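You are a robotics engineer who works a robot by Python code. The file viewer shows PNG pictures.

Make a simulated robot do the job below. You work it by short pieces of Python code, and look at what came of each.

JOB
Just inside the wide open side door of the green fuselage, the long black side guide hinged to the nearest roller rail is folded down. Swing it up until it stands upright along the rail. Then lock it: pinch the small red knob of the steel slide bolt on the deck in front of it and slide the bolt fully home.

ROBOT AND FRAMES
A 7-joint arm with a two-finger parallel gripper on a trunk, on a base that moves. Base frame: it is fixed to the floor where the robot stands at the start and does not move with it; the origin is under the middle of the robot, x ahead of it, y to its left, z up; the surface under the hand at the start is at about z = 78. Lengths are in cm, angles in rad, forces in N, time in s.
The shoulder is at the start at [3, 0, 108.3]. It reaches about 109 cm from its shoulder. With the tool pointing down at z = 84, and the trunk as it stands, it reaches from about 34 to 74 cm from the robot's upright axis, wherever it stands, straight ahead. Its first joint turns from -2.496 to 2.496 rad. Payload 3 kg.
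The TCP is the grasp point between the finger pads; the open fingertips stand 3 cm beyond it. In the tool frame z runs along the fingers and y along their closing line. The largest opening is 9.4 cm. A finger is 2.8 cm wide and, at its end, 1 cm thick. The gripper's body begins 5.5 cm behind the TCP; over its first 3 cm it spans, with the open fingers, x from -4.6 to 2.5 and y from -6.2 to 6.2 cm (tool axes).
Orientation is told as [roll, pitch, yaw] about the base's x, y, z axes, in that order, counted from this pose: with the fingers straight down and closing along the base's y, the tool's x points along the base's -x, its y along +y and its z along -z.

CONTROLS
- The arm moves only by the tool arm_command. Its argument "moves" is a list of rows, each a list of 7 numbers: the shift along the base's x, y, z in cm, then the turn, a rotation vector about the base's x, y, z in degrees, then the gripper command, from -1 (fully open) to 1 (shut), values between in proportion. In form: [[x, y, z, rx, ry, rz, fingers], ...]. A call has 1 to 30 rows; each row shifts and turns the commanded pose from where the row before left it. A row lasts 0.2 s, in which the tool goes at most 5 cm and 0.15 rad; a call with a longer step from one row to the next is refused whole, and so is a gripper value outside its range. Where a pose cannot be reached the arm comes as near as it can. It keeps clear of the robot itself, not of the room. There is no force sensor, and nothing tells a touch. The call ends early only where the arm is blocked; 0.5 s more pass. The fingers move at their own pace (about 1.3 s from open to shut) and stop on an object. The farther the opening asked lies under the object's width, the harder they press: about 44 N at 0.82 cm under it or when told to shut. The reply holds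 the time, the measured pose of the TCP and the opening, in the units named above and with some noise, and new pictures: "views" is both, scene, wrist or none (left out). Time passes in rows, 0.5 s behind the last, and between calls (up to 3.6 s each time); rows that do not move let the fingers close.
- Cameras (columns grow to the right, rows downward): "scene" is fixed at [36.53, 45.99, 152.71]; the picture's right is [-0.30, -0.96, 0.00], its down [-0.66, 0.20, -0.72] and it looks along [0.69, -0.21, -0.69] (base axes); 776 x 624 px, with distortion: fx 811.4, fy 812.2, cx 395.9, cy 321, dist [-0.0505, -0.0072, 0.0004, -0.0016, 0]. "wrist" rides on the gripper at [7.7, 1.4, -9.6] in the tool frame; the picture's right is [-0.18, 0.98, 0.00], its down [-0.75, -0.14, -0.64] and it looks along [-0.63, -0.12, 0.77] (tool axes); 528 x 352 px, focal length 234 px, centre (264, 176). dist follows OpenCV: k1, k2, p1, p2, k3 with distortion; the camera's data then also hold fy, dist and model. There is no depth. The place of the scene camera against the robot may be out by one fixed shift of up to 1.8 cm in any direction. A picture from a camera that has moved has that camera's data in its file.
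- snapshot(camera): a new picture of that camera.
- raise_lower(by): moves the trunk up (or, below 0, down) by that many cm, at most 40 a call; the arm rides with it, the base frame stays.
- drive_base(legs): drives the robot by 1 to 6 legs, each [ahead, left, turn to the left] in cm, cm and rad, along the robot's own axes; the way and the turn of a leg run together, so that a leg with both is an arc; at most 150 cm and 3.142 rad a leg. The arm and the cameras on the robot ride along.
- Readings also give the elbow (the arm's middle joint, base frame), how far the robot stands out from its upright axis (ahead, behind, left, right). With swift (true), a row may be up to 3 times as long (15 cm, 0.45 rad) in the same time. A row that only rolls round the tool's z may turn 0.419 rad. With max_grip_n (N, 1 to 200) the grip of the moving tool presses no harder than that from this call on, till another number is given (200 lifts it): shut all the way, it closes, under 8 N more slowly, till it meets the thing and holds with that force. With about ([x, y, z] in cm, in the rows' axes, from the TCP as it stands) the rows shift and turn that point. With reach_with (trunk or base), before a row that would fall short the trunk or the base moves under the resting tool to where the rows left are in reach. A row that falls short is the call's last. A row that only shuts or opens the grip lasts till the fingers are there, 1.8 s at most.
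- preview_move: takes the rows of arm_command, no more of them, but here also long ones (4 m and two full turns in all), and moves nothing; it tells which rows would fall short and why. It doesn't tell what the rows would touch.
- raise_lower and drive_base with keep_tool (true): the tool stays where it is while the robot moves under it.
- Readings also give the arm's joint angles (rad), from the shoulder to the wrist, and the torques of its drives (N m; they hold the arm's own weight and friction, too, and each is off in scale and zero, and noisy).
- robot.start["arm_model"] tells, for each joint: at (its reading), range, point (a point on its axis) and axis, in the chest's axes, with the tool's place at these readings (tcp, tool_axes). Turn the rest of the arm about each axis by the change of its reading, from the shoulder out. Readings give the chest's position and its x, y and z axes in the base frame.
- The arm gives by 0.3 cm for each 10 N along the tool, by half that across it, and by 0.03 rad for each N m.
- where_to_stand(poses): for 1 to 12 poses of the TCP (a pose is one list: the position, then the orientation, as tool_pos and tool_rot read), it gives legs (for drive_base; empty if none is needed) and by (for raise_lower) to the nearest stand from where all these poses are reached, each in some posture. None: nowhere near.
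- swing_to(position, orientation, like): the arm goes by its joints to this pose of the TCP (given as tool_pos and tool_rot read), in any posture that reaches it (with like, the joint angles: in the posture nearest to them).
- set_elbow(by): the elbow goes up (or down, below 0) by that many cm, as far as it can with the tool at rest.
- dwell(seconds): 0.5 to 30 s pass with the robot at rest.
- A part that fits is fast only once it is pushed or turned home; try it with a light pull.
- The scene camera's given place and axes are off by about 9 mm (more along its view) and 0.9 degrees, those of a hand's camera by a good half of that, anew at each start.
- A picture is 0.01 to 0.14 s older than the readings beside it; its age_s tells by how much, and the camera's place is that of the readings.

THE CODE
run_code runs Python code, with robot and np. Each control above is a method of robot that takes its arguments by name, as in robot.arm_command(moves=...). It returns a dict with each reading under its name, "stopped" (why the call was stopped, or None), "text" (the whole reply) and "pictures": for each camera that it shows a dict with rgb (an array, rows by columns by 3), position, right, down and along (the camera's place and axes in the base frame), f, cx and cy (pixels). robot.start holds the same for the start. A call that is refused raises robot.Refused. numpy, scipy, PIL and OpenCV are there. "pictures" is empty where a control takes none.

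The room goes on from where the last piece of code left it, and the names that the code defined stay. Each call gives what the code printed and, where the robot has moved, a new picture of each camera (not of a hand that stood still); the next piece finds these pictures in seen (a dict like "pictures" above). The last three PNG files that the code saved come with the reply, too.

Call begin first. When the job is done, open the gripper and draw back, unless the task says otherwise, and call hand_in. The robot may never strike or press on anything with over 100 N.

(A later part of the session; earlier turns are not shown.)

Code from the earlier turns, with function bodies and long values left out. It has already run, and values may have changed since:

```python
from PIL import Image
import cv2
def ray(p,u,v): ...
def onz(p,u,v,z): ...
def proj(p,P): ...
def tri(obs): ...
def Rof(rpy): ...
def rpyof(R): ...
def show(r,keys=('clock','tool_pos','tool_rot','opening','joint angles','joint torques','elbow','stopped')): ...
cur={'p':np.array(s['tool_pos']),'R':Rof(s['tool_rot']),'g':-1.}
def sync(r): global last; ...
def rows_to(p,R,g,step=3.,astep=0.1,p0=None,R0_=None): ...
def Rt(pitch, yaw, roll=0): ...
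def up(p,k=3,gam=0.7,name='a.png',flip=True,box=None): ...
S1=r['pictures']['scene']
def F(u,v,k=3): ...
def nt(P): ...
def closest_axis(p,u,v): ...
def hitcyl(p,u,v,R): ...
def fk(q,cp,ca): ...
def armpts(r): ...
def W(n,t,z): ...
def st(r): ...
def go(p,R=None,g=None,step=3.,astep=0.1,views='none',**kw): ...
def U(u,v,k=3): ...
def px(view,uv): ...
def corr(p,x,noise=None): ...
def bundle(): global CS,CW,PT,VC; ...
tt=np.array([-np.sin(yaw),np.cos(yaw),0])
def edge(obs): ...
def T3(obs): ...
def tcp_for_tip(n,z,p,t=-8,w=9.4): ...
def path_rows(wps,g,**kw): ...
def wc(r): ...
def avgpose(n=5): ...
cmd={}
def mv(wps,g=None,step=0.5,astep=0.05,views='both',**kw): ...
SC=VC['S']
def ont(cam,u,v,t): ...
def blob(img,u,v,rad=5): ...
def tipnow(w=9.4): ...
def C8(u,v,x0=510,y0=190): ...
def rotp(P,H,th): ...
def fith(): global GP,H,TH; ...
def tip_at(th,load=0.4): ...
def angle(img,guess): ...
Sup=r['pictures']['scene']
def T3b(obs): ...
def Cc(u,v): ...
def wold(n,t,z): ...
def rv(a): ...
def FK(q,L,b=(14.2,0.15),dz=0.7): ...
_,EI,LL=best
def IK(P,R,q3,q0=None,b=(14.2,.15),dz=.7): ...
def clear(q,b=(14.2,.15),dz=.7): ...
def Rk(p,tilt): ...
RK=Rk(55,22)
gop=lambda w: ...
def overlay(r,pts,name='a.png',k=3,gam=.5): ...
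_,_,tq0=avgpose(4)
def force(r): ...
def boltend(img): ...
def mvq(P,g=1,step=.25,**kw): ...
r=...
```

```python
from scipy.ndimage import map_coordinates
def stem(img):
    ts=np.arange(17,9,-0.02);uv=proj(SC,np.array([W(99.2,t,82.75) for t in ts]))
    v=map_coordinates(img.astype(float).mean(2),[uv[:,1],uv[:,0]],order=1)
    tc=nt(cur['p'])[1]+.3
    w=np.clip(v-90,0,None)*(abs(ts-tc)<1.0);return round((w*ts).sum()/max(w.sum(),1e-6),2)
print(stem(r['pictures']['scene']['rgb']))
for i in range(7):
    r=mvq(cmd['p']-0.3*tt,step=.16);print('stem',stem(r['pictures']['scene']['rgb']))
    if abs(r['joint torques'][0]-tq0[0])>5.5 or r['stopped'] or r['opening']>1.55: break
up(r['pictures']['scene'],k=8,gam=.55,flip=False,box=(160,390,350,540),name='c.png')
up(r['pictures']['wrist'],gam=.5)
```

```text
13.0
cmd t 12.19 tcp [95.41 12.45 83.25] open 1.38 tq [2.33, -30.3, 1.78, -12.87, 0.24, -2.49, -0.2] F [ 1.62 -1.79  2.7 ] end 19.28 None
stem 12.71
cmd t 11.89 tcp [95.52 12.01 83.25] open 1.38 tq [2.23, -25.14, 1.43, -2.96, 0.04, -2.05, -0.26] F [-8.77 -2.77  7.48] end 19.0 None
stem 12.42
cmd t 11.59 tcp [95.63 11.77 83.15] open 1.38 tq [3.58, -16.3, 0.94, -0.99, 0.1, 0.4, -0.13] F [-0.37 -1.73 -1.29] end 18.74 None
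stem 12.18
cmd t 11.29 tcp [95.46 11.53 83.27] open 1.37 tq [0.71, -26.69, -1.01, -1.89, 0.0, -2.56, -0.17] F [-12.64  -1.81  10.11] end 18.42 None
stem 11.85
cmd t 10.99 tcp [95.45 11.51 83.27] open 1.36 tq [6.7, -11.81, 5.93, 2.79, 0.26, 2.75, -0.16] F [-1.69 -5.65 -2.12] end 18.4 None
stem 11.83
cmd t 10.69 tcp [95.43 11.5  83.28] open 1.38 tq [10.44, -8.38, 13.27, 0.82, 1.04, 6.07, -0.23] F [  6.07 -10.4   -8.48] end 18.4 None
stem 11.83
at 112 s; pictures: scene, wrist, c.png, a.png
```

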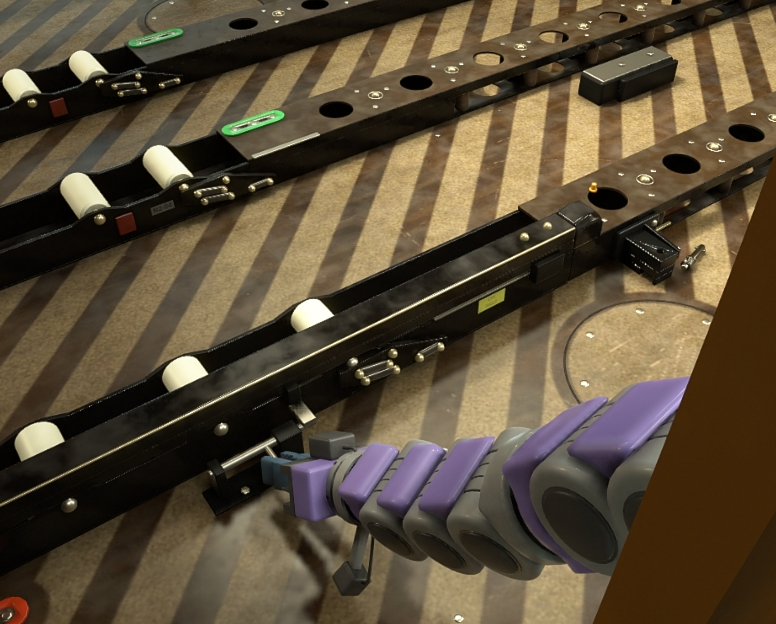

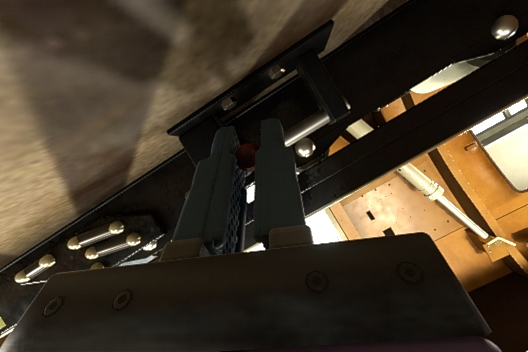

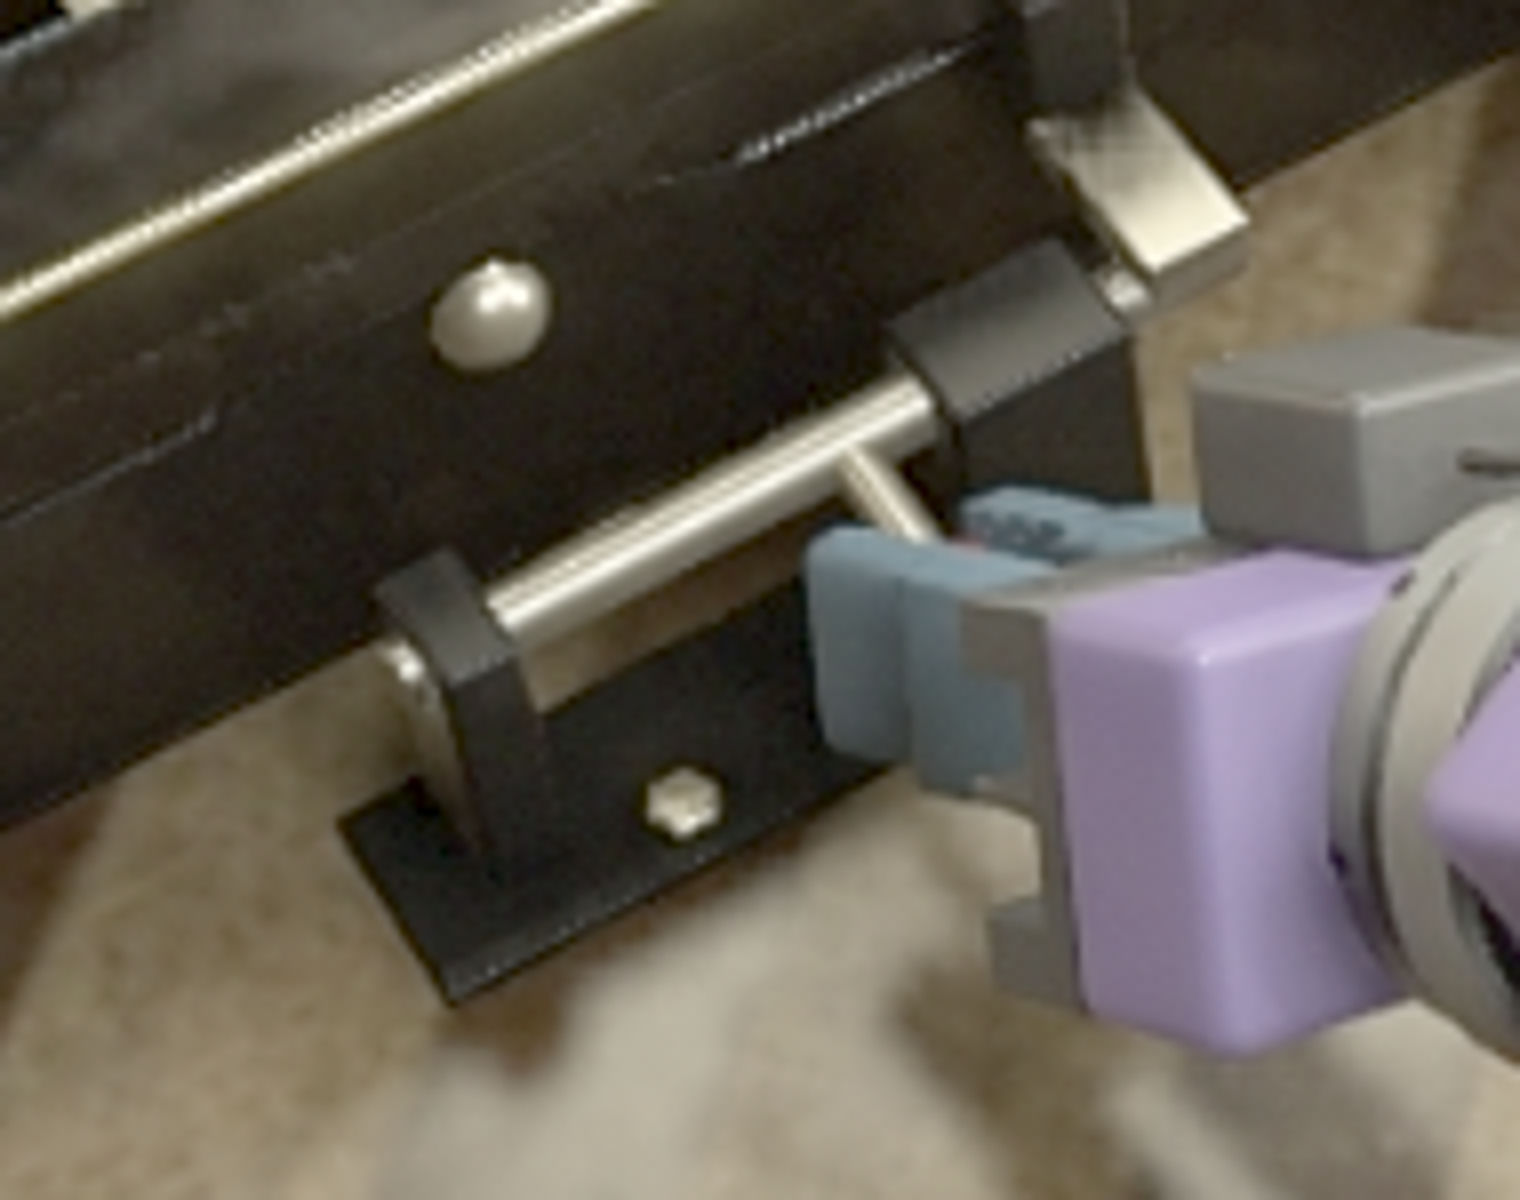

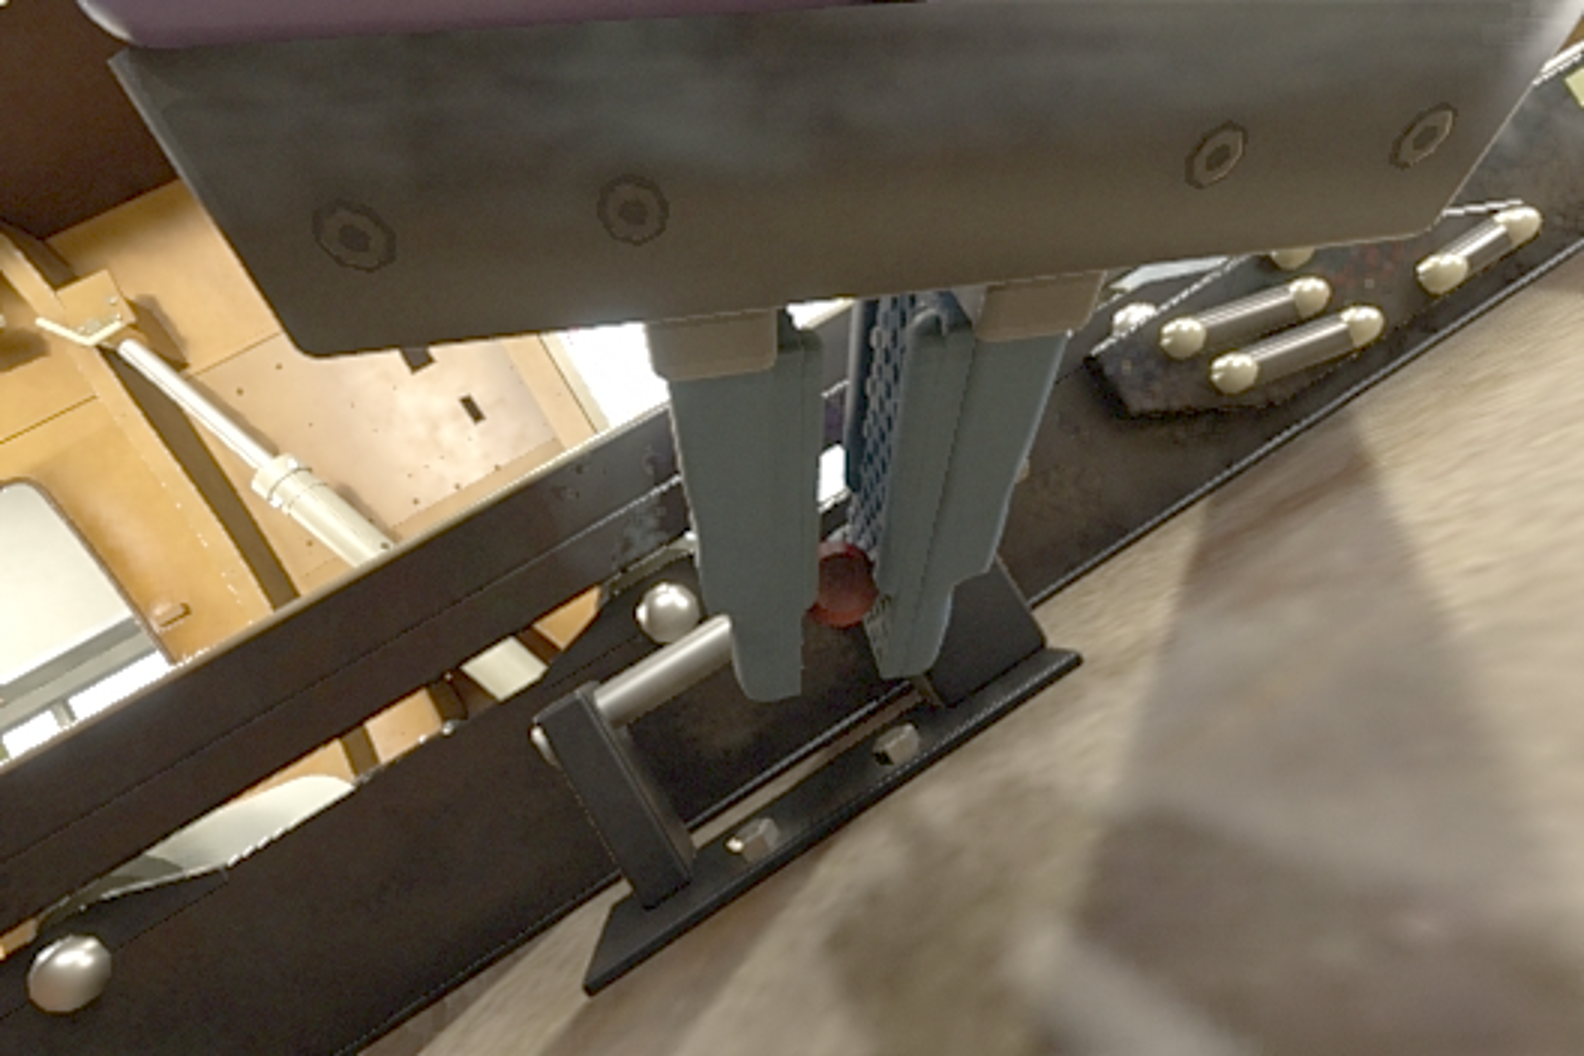

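```python
r=mvq(cmd['p']-0.4*tt,step=.16);print('stem',stem(r['pictures']['scene']['rgb']))
P=cmd['p']+tt*(11.35-nt(cmd['p'])[1])
r=mvq(P,step=.2);print('stem',stem(r['pictures']['scene']['rgb']))
r=robot.arm_command(moves=[[0,0,0,0,0,0,gop(4)]],views='both');cur['g']=gop(4);sync(r);print(r['opening'],boltend(r['pictures']['scene']['rgb']),r['joint torques'])
```

```text
cmd t 10.29 tcp [95.53 11.41 83.23] open 1.39 tq [16.26, -8.77, 20.8, 2.4, 1.91, 5.85, -0.18] F [  2.98 -16.57  -4.54] end 18.4 None
stem 11.83
cmd t 11.35 tcp [95.59 11.42 83.26] open 1.38 tq [1.1, -27.34, -0.87, -4.55, -0.08, -2.64, -0.21] F [-8.57 -1.23  7.89] end 18.4 None
stem 11.83
3.97 18.4 [0.6, -22.18, -1.62, -5.85, -0.03, -0.73, -0.17]
at 116 s; pictures: scene, wrist
```

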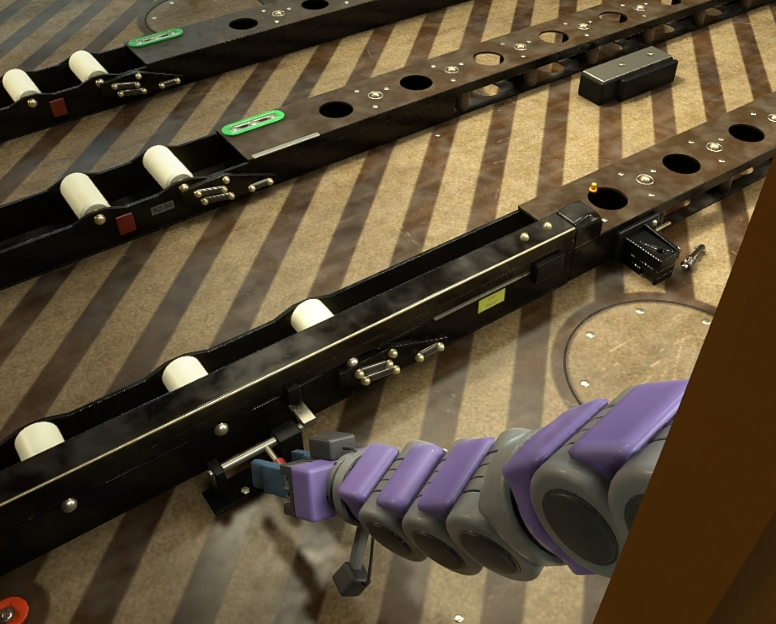

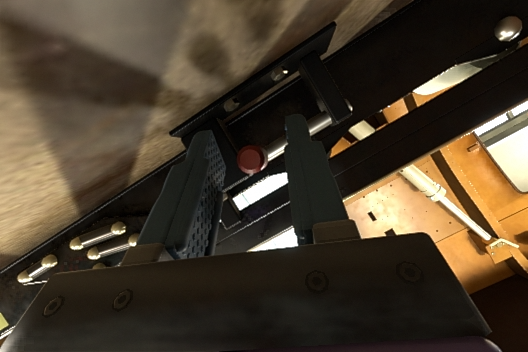

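```python
r=mv([cmd['p']-5.5*RK[:,2]],step=0.8,views='none');print(clear(r['joint angles']))
r=mv([(W(90.5,6,84.5),Rk(55,10))],g=-1,step=1.0);print(clear(r['joint angles']))
up(r['pictures']['wrist'],gam=.5)
up(r['pictures']['wrist'],k=8,gam=.5,box=(190,50,380,200),name='b.png')
```

```text
{'tool_rot': [0.613, -0.864, -0.181], 'opening': 3.97, 'joint angles': [-0.658, 0.513, 0.136, 0.305, -0.251, -0.213, 0.559], 'joint torques': [1.74, -21.35, -1.83, -5.3, -0.28, -0.56, -0.16], 'stopped': None}
tcp [90.89 10.25 86.21] elbow [ 61.37   3.42 119.43] trunk [-19.7, 19.3]
meas-cmd [0.04 0.08 0.14] [-0.04 -0.08  0.05]
15.042655427550828
{'tool_rot': [0.307, -0.944, 0.059], 'opening': 9.41, 'joint angles': [-0.75, 0.522, 0.223, 0.297, -0.187, -0.197, 0.3], 'joint torques': [0.57, -20.72, -2.26, -4.72, 0.0, -0.71, -0.14], 'stopped': None}
tcp [90.7   6.09 84.52] elbow [ 60.69   3.04 118.08] trunk [-19.7, 19.3]
meas-cmd [0.2  0.09 0.02] [ 0.31 -0.29  0.01]
14.997599167572137
at 120 s; pictures: scene, wrist, a.png, b.png
```

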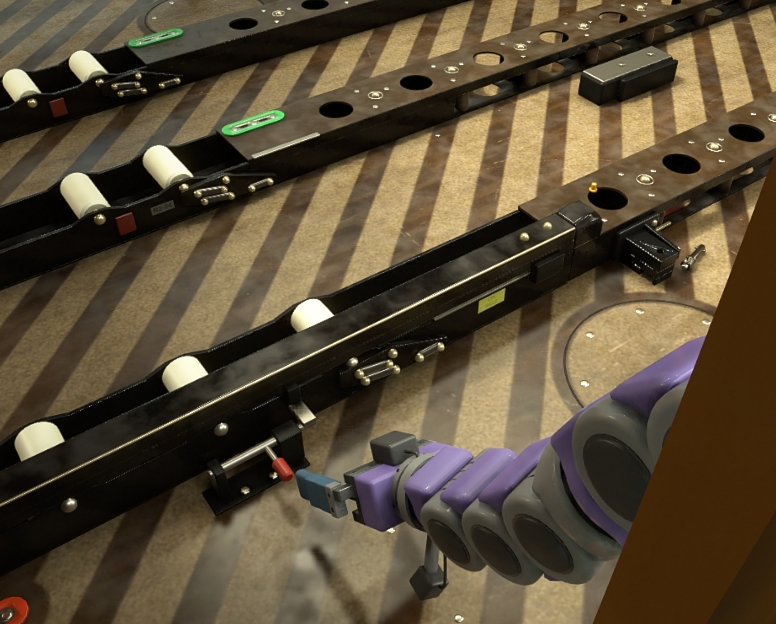

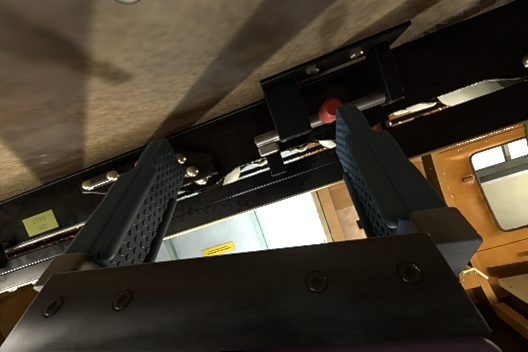

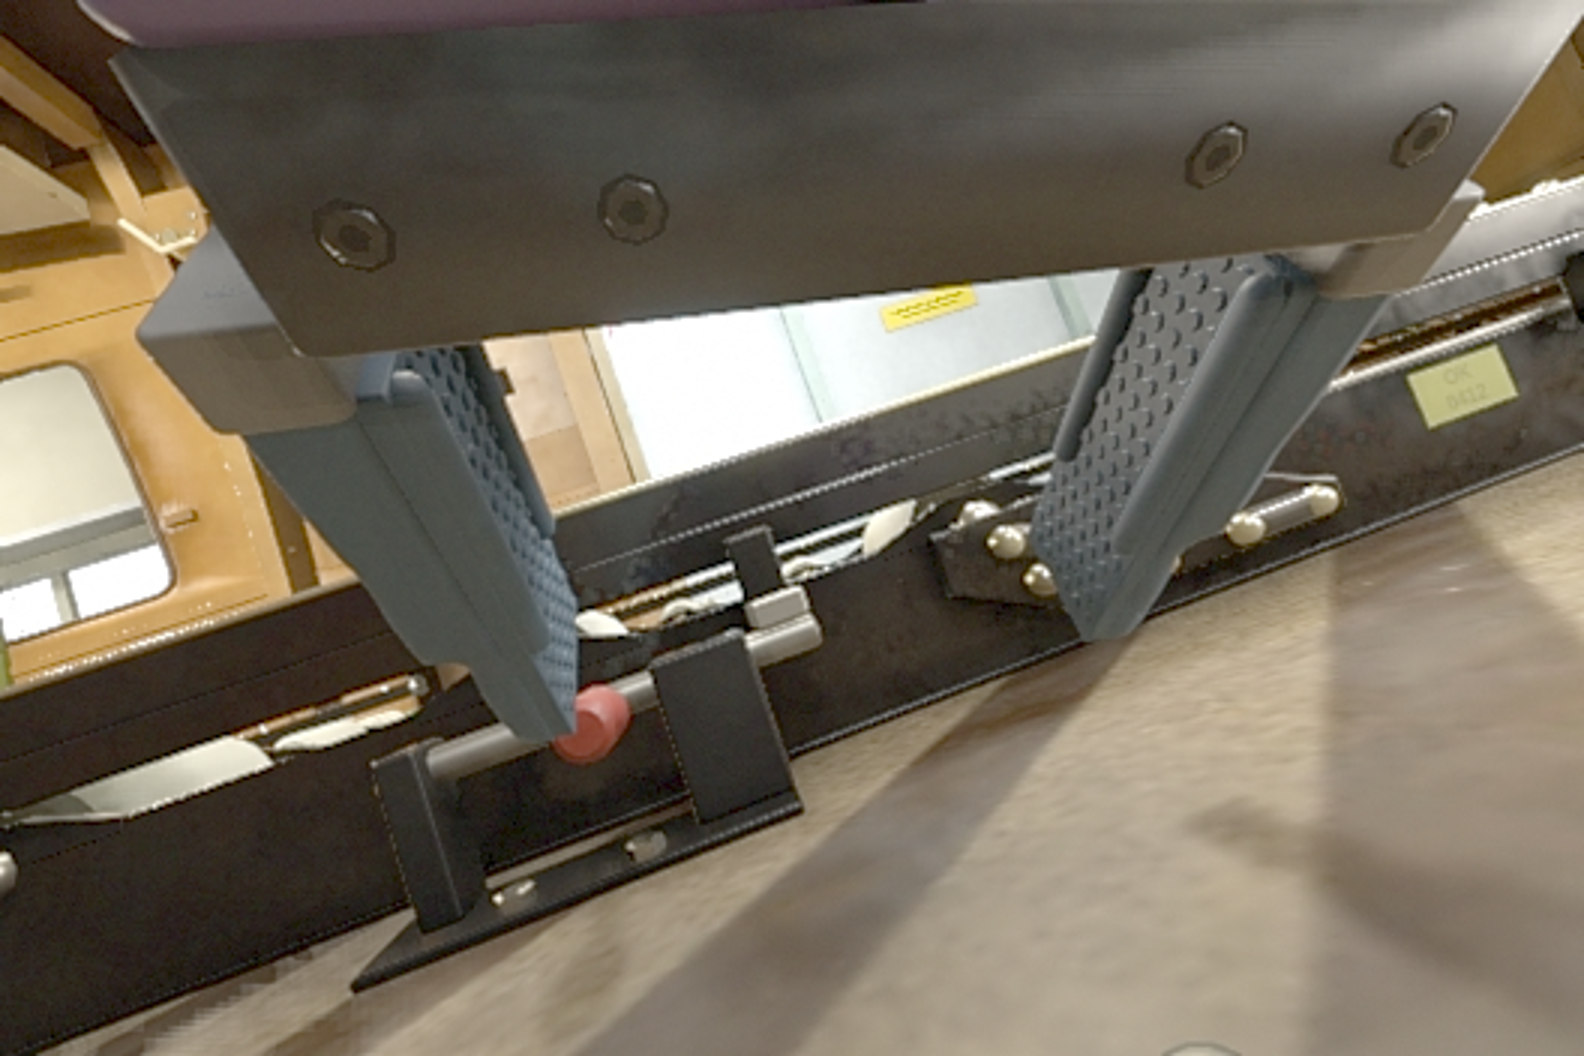

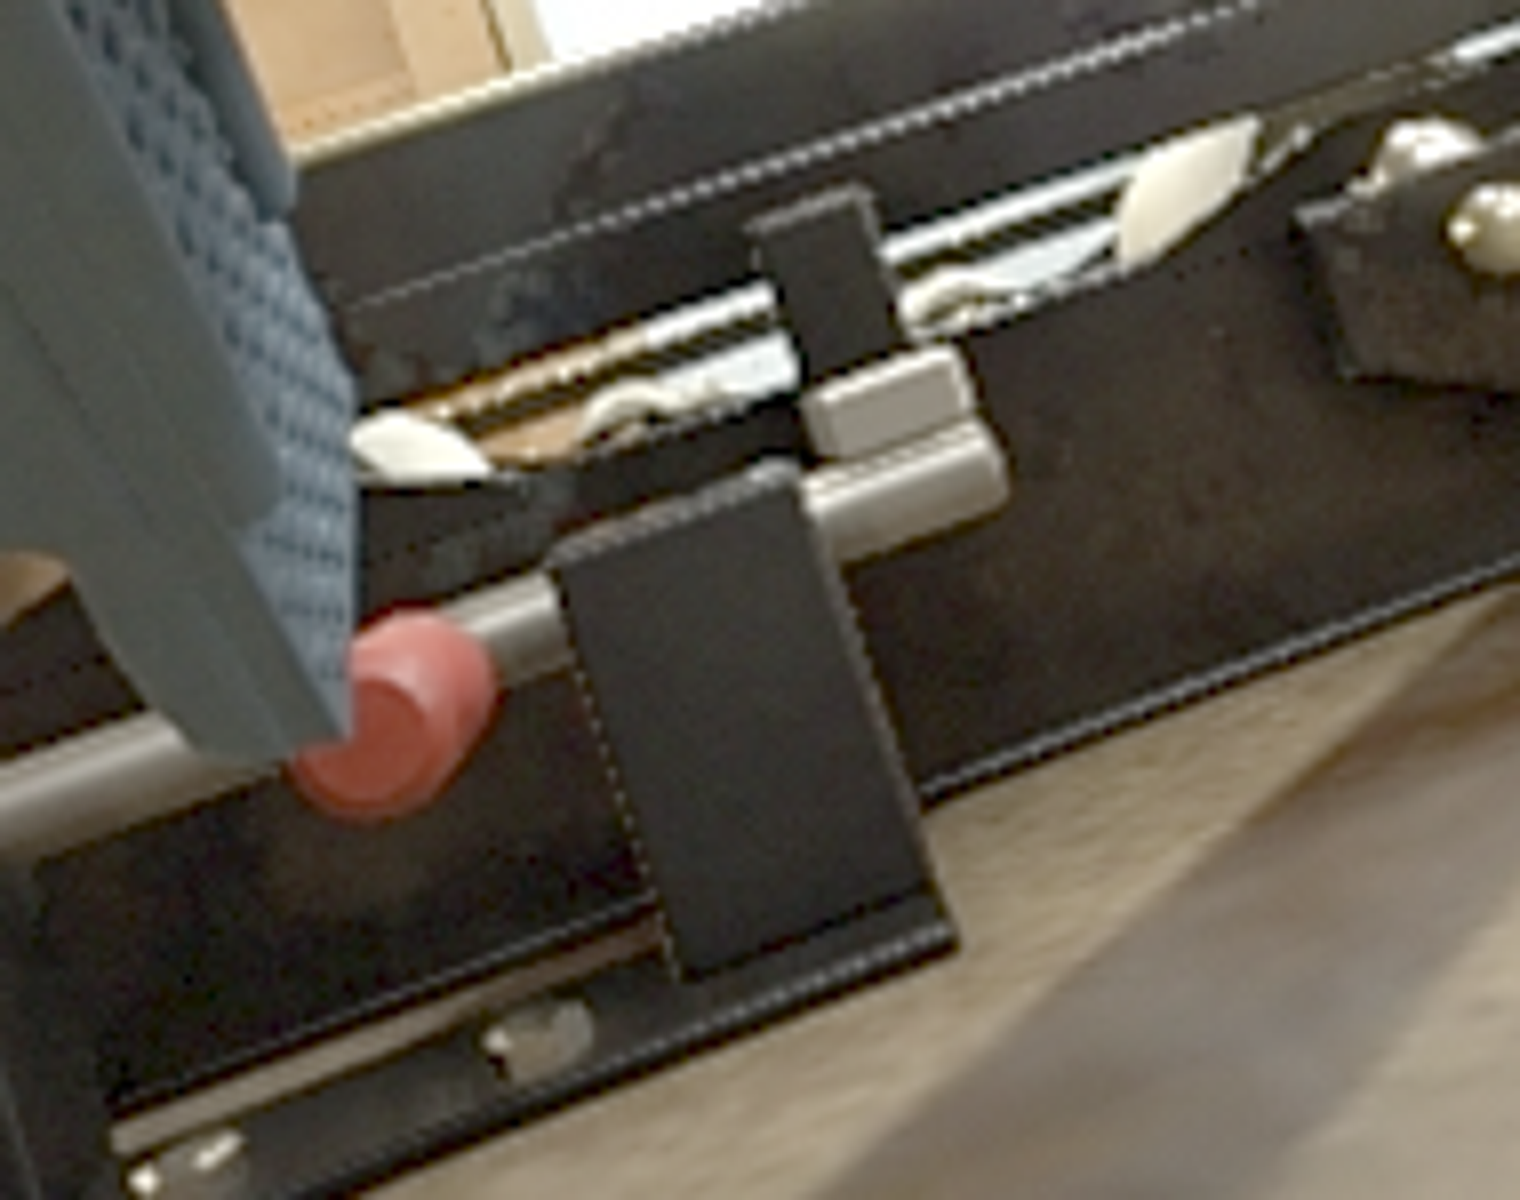

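```python
tg=[(W(84,-2,92),Rk(50,8)),(W(76,-10,102),Rk(45,5))]
print(robot.preview_move(moves=path_rows(tg,-1))['text'])
r=mv(tg[:1],g=-1,step=2,views='none');print(clear(r['joint angles']))
r=mv(tg[1:],g=-1,step=2,views='none');print(clear(r['joint angles']))
robot.dwell(seconds=3)
Sf=robot.snapshot(camera='scene')['pictures']['scene']
print(angle(Sf['rgb'],92),boltend(Sf['rgb']))
d=np.abs(cv2.GaussianBlur(Sf['rgb'],(5,5),0).astype(int)-cv2.GaussianBlur(S1['rgb'],(5,5),0)).max(2)
Image.fromarray(np.clip(d*4,0,255).astype(np.uint8)).save('a.png')
up(Sf,k=8,gam=.55,flip=False,box=(160,390,350,540),name='c.png')
```

```text
every row is in reach
{'tool_rot': [0.221, -0.864, 0.144], 'opening': 9.41, 'joint angles': [-0.609, 0.396, 0.34, 0.421, -0.332, -0.206, -0.024], 'joint torques': [-0.28, -19.66, -3.34, -2.25, -0.52, -0.63, -0.14], 'stopped': None}
tcp [84.11 -1.87 92.02] elbow [ 58.18  -7.55 127.98] trunk [-19.7, 19.3]
meas-cmd [0.11 0.13 0.02] [ 0.24 -0.13  0.22]
19.17266435267681
{'tool_rot': [0.13, -0.789, 0.215], 'opening': 9.41, 'joint angles': [-0.253, 0.271, 0.258, 0.534, -0.201, -0.185, -0.323], 'joint torques': [1.28, -17.44, -3.47, -2.84, -0.44, -0.37, -0.08], 'stopped': None}
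tcp [ 76.37  -9.99 101.86] elbow [ 51.72 -16.86 139.13] trunk [-19.8, 19.2]
meas-cmd [ 0.37  0.01 -0.14] [ 0.36 -0.35 -0.12]
24.080328586773927
(np.float64(91.8), array([524.42, 235.42, 547.45, 224.61])) 18.4
at 127 s; pictures: scene, wrist, a.png, c.png
```

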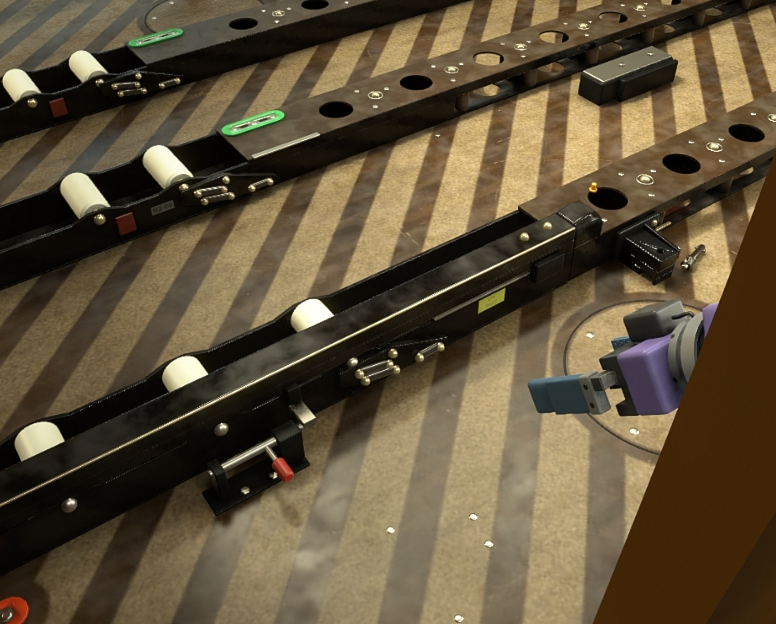

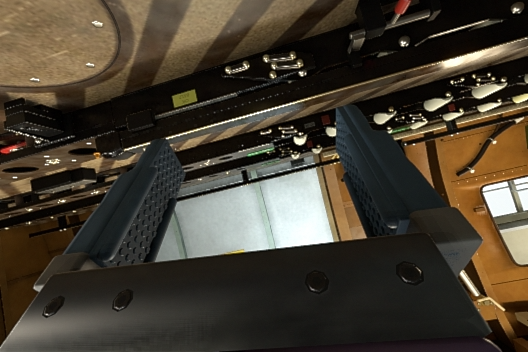

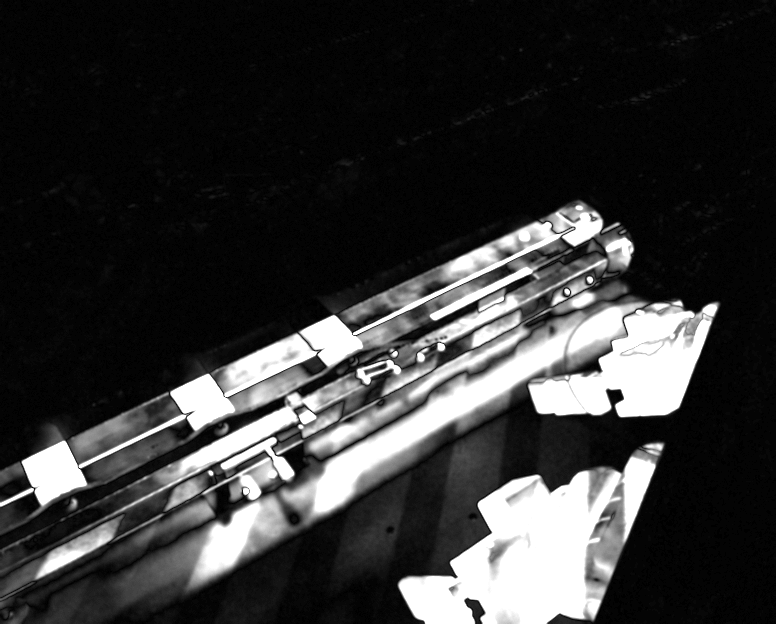

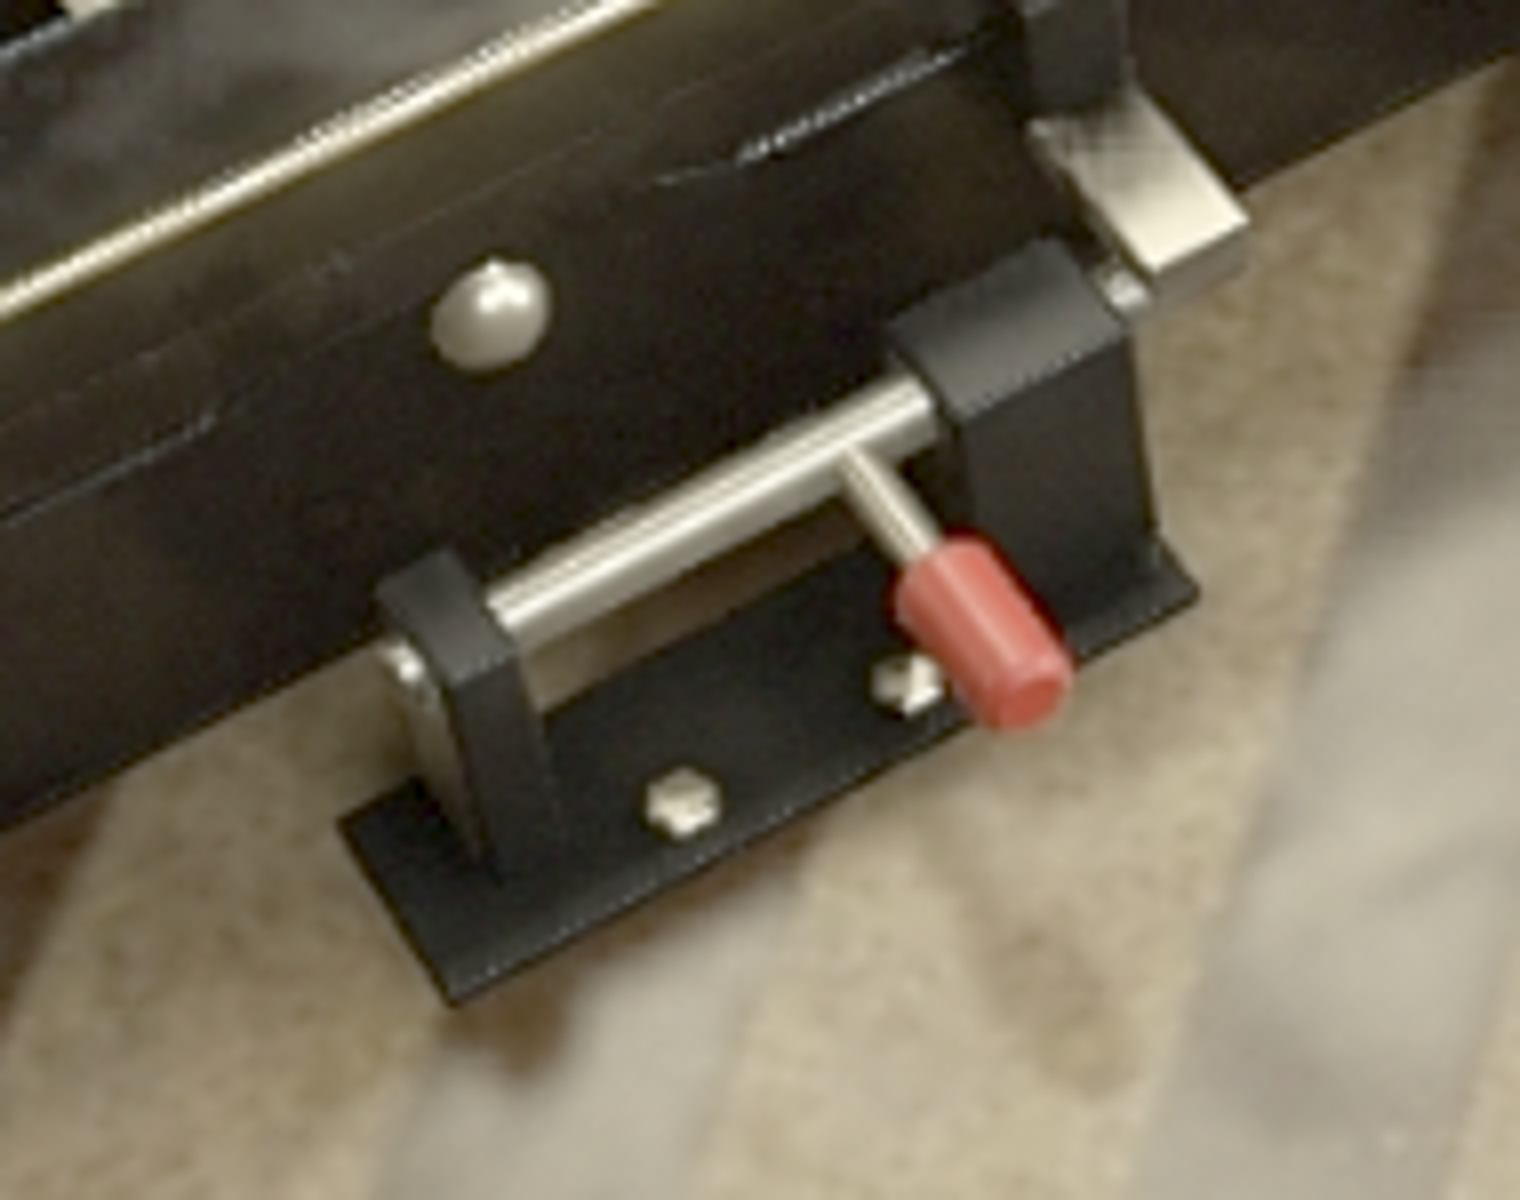

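Request:
hand_in()

```text
Handed in.
```

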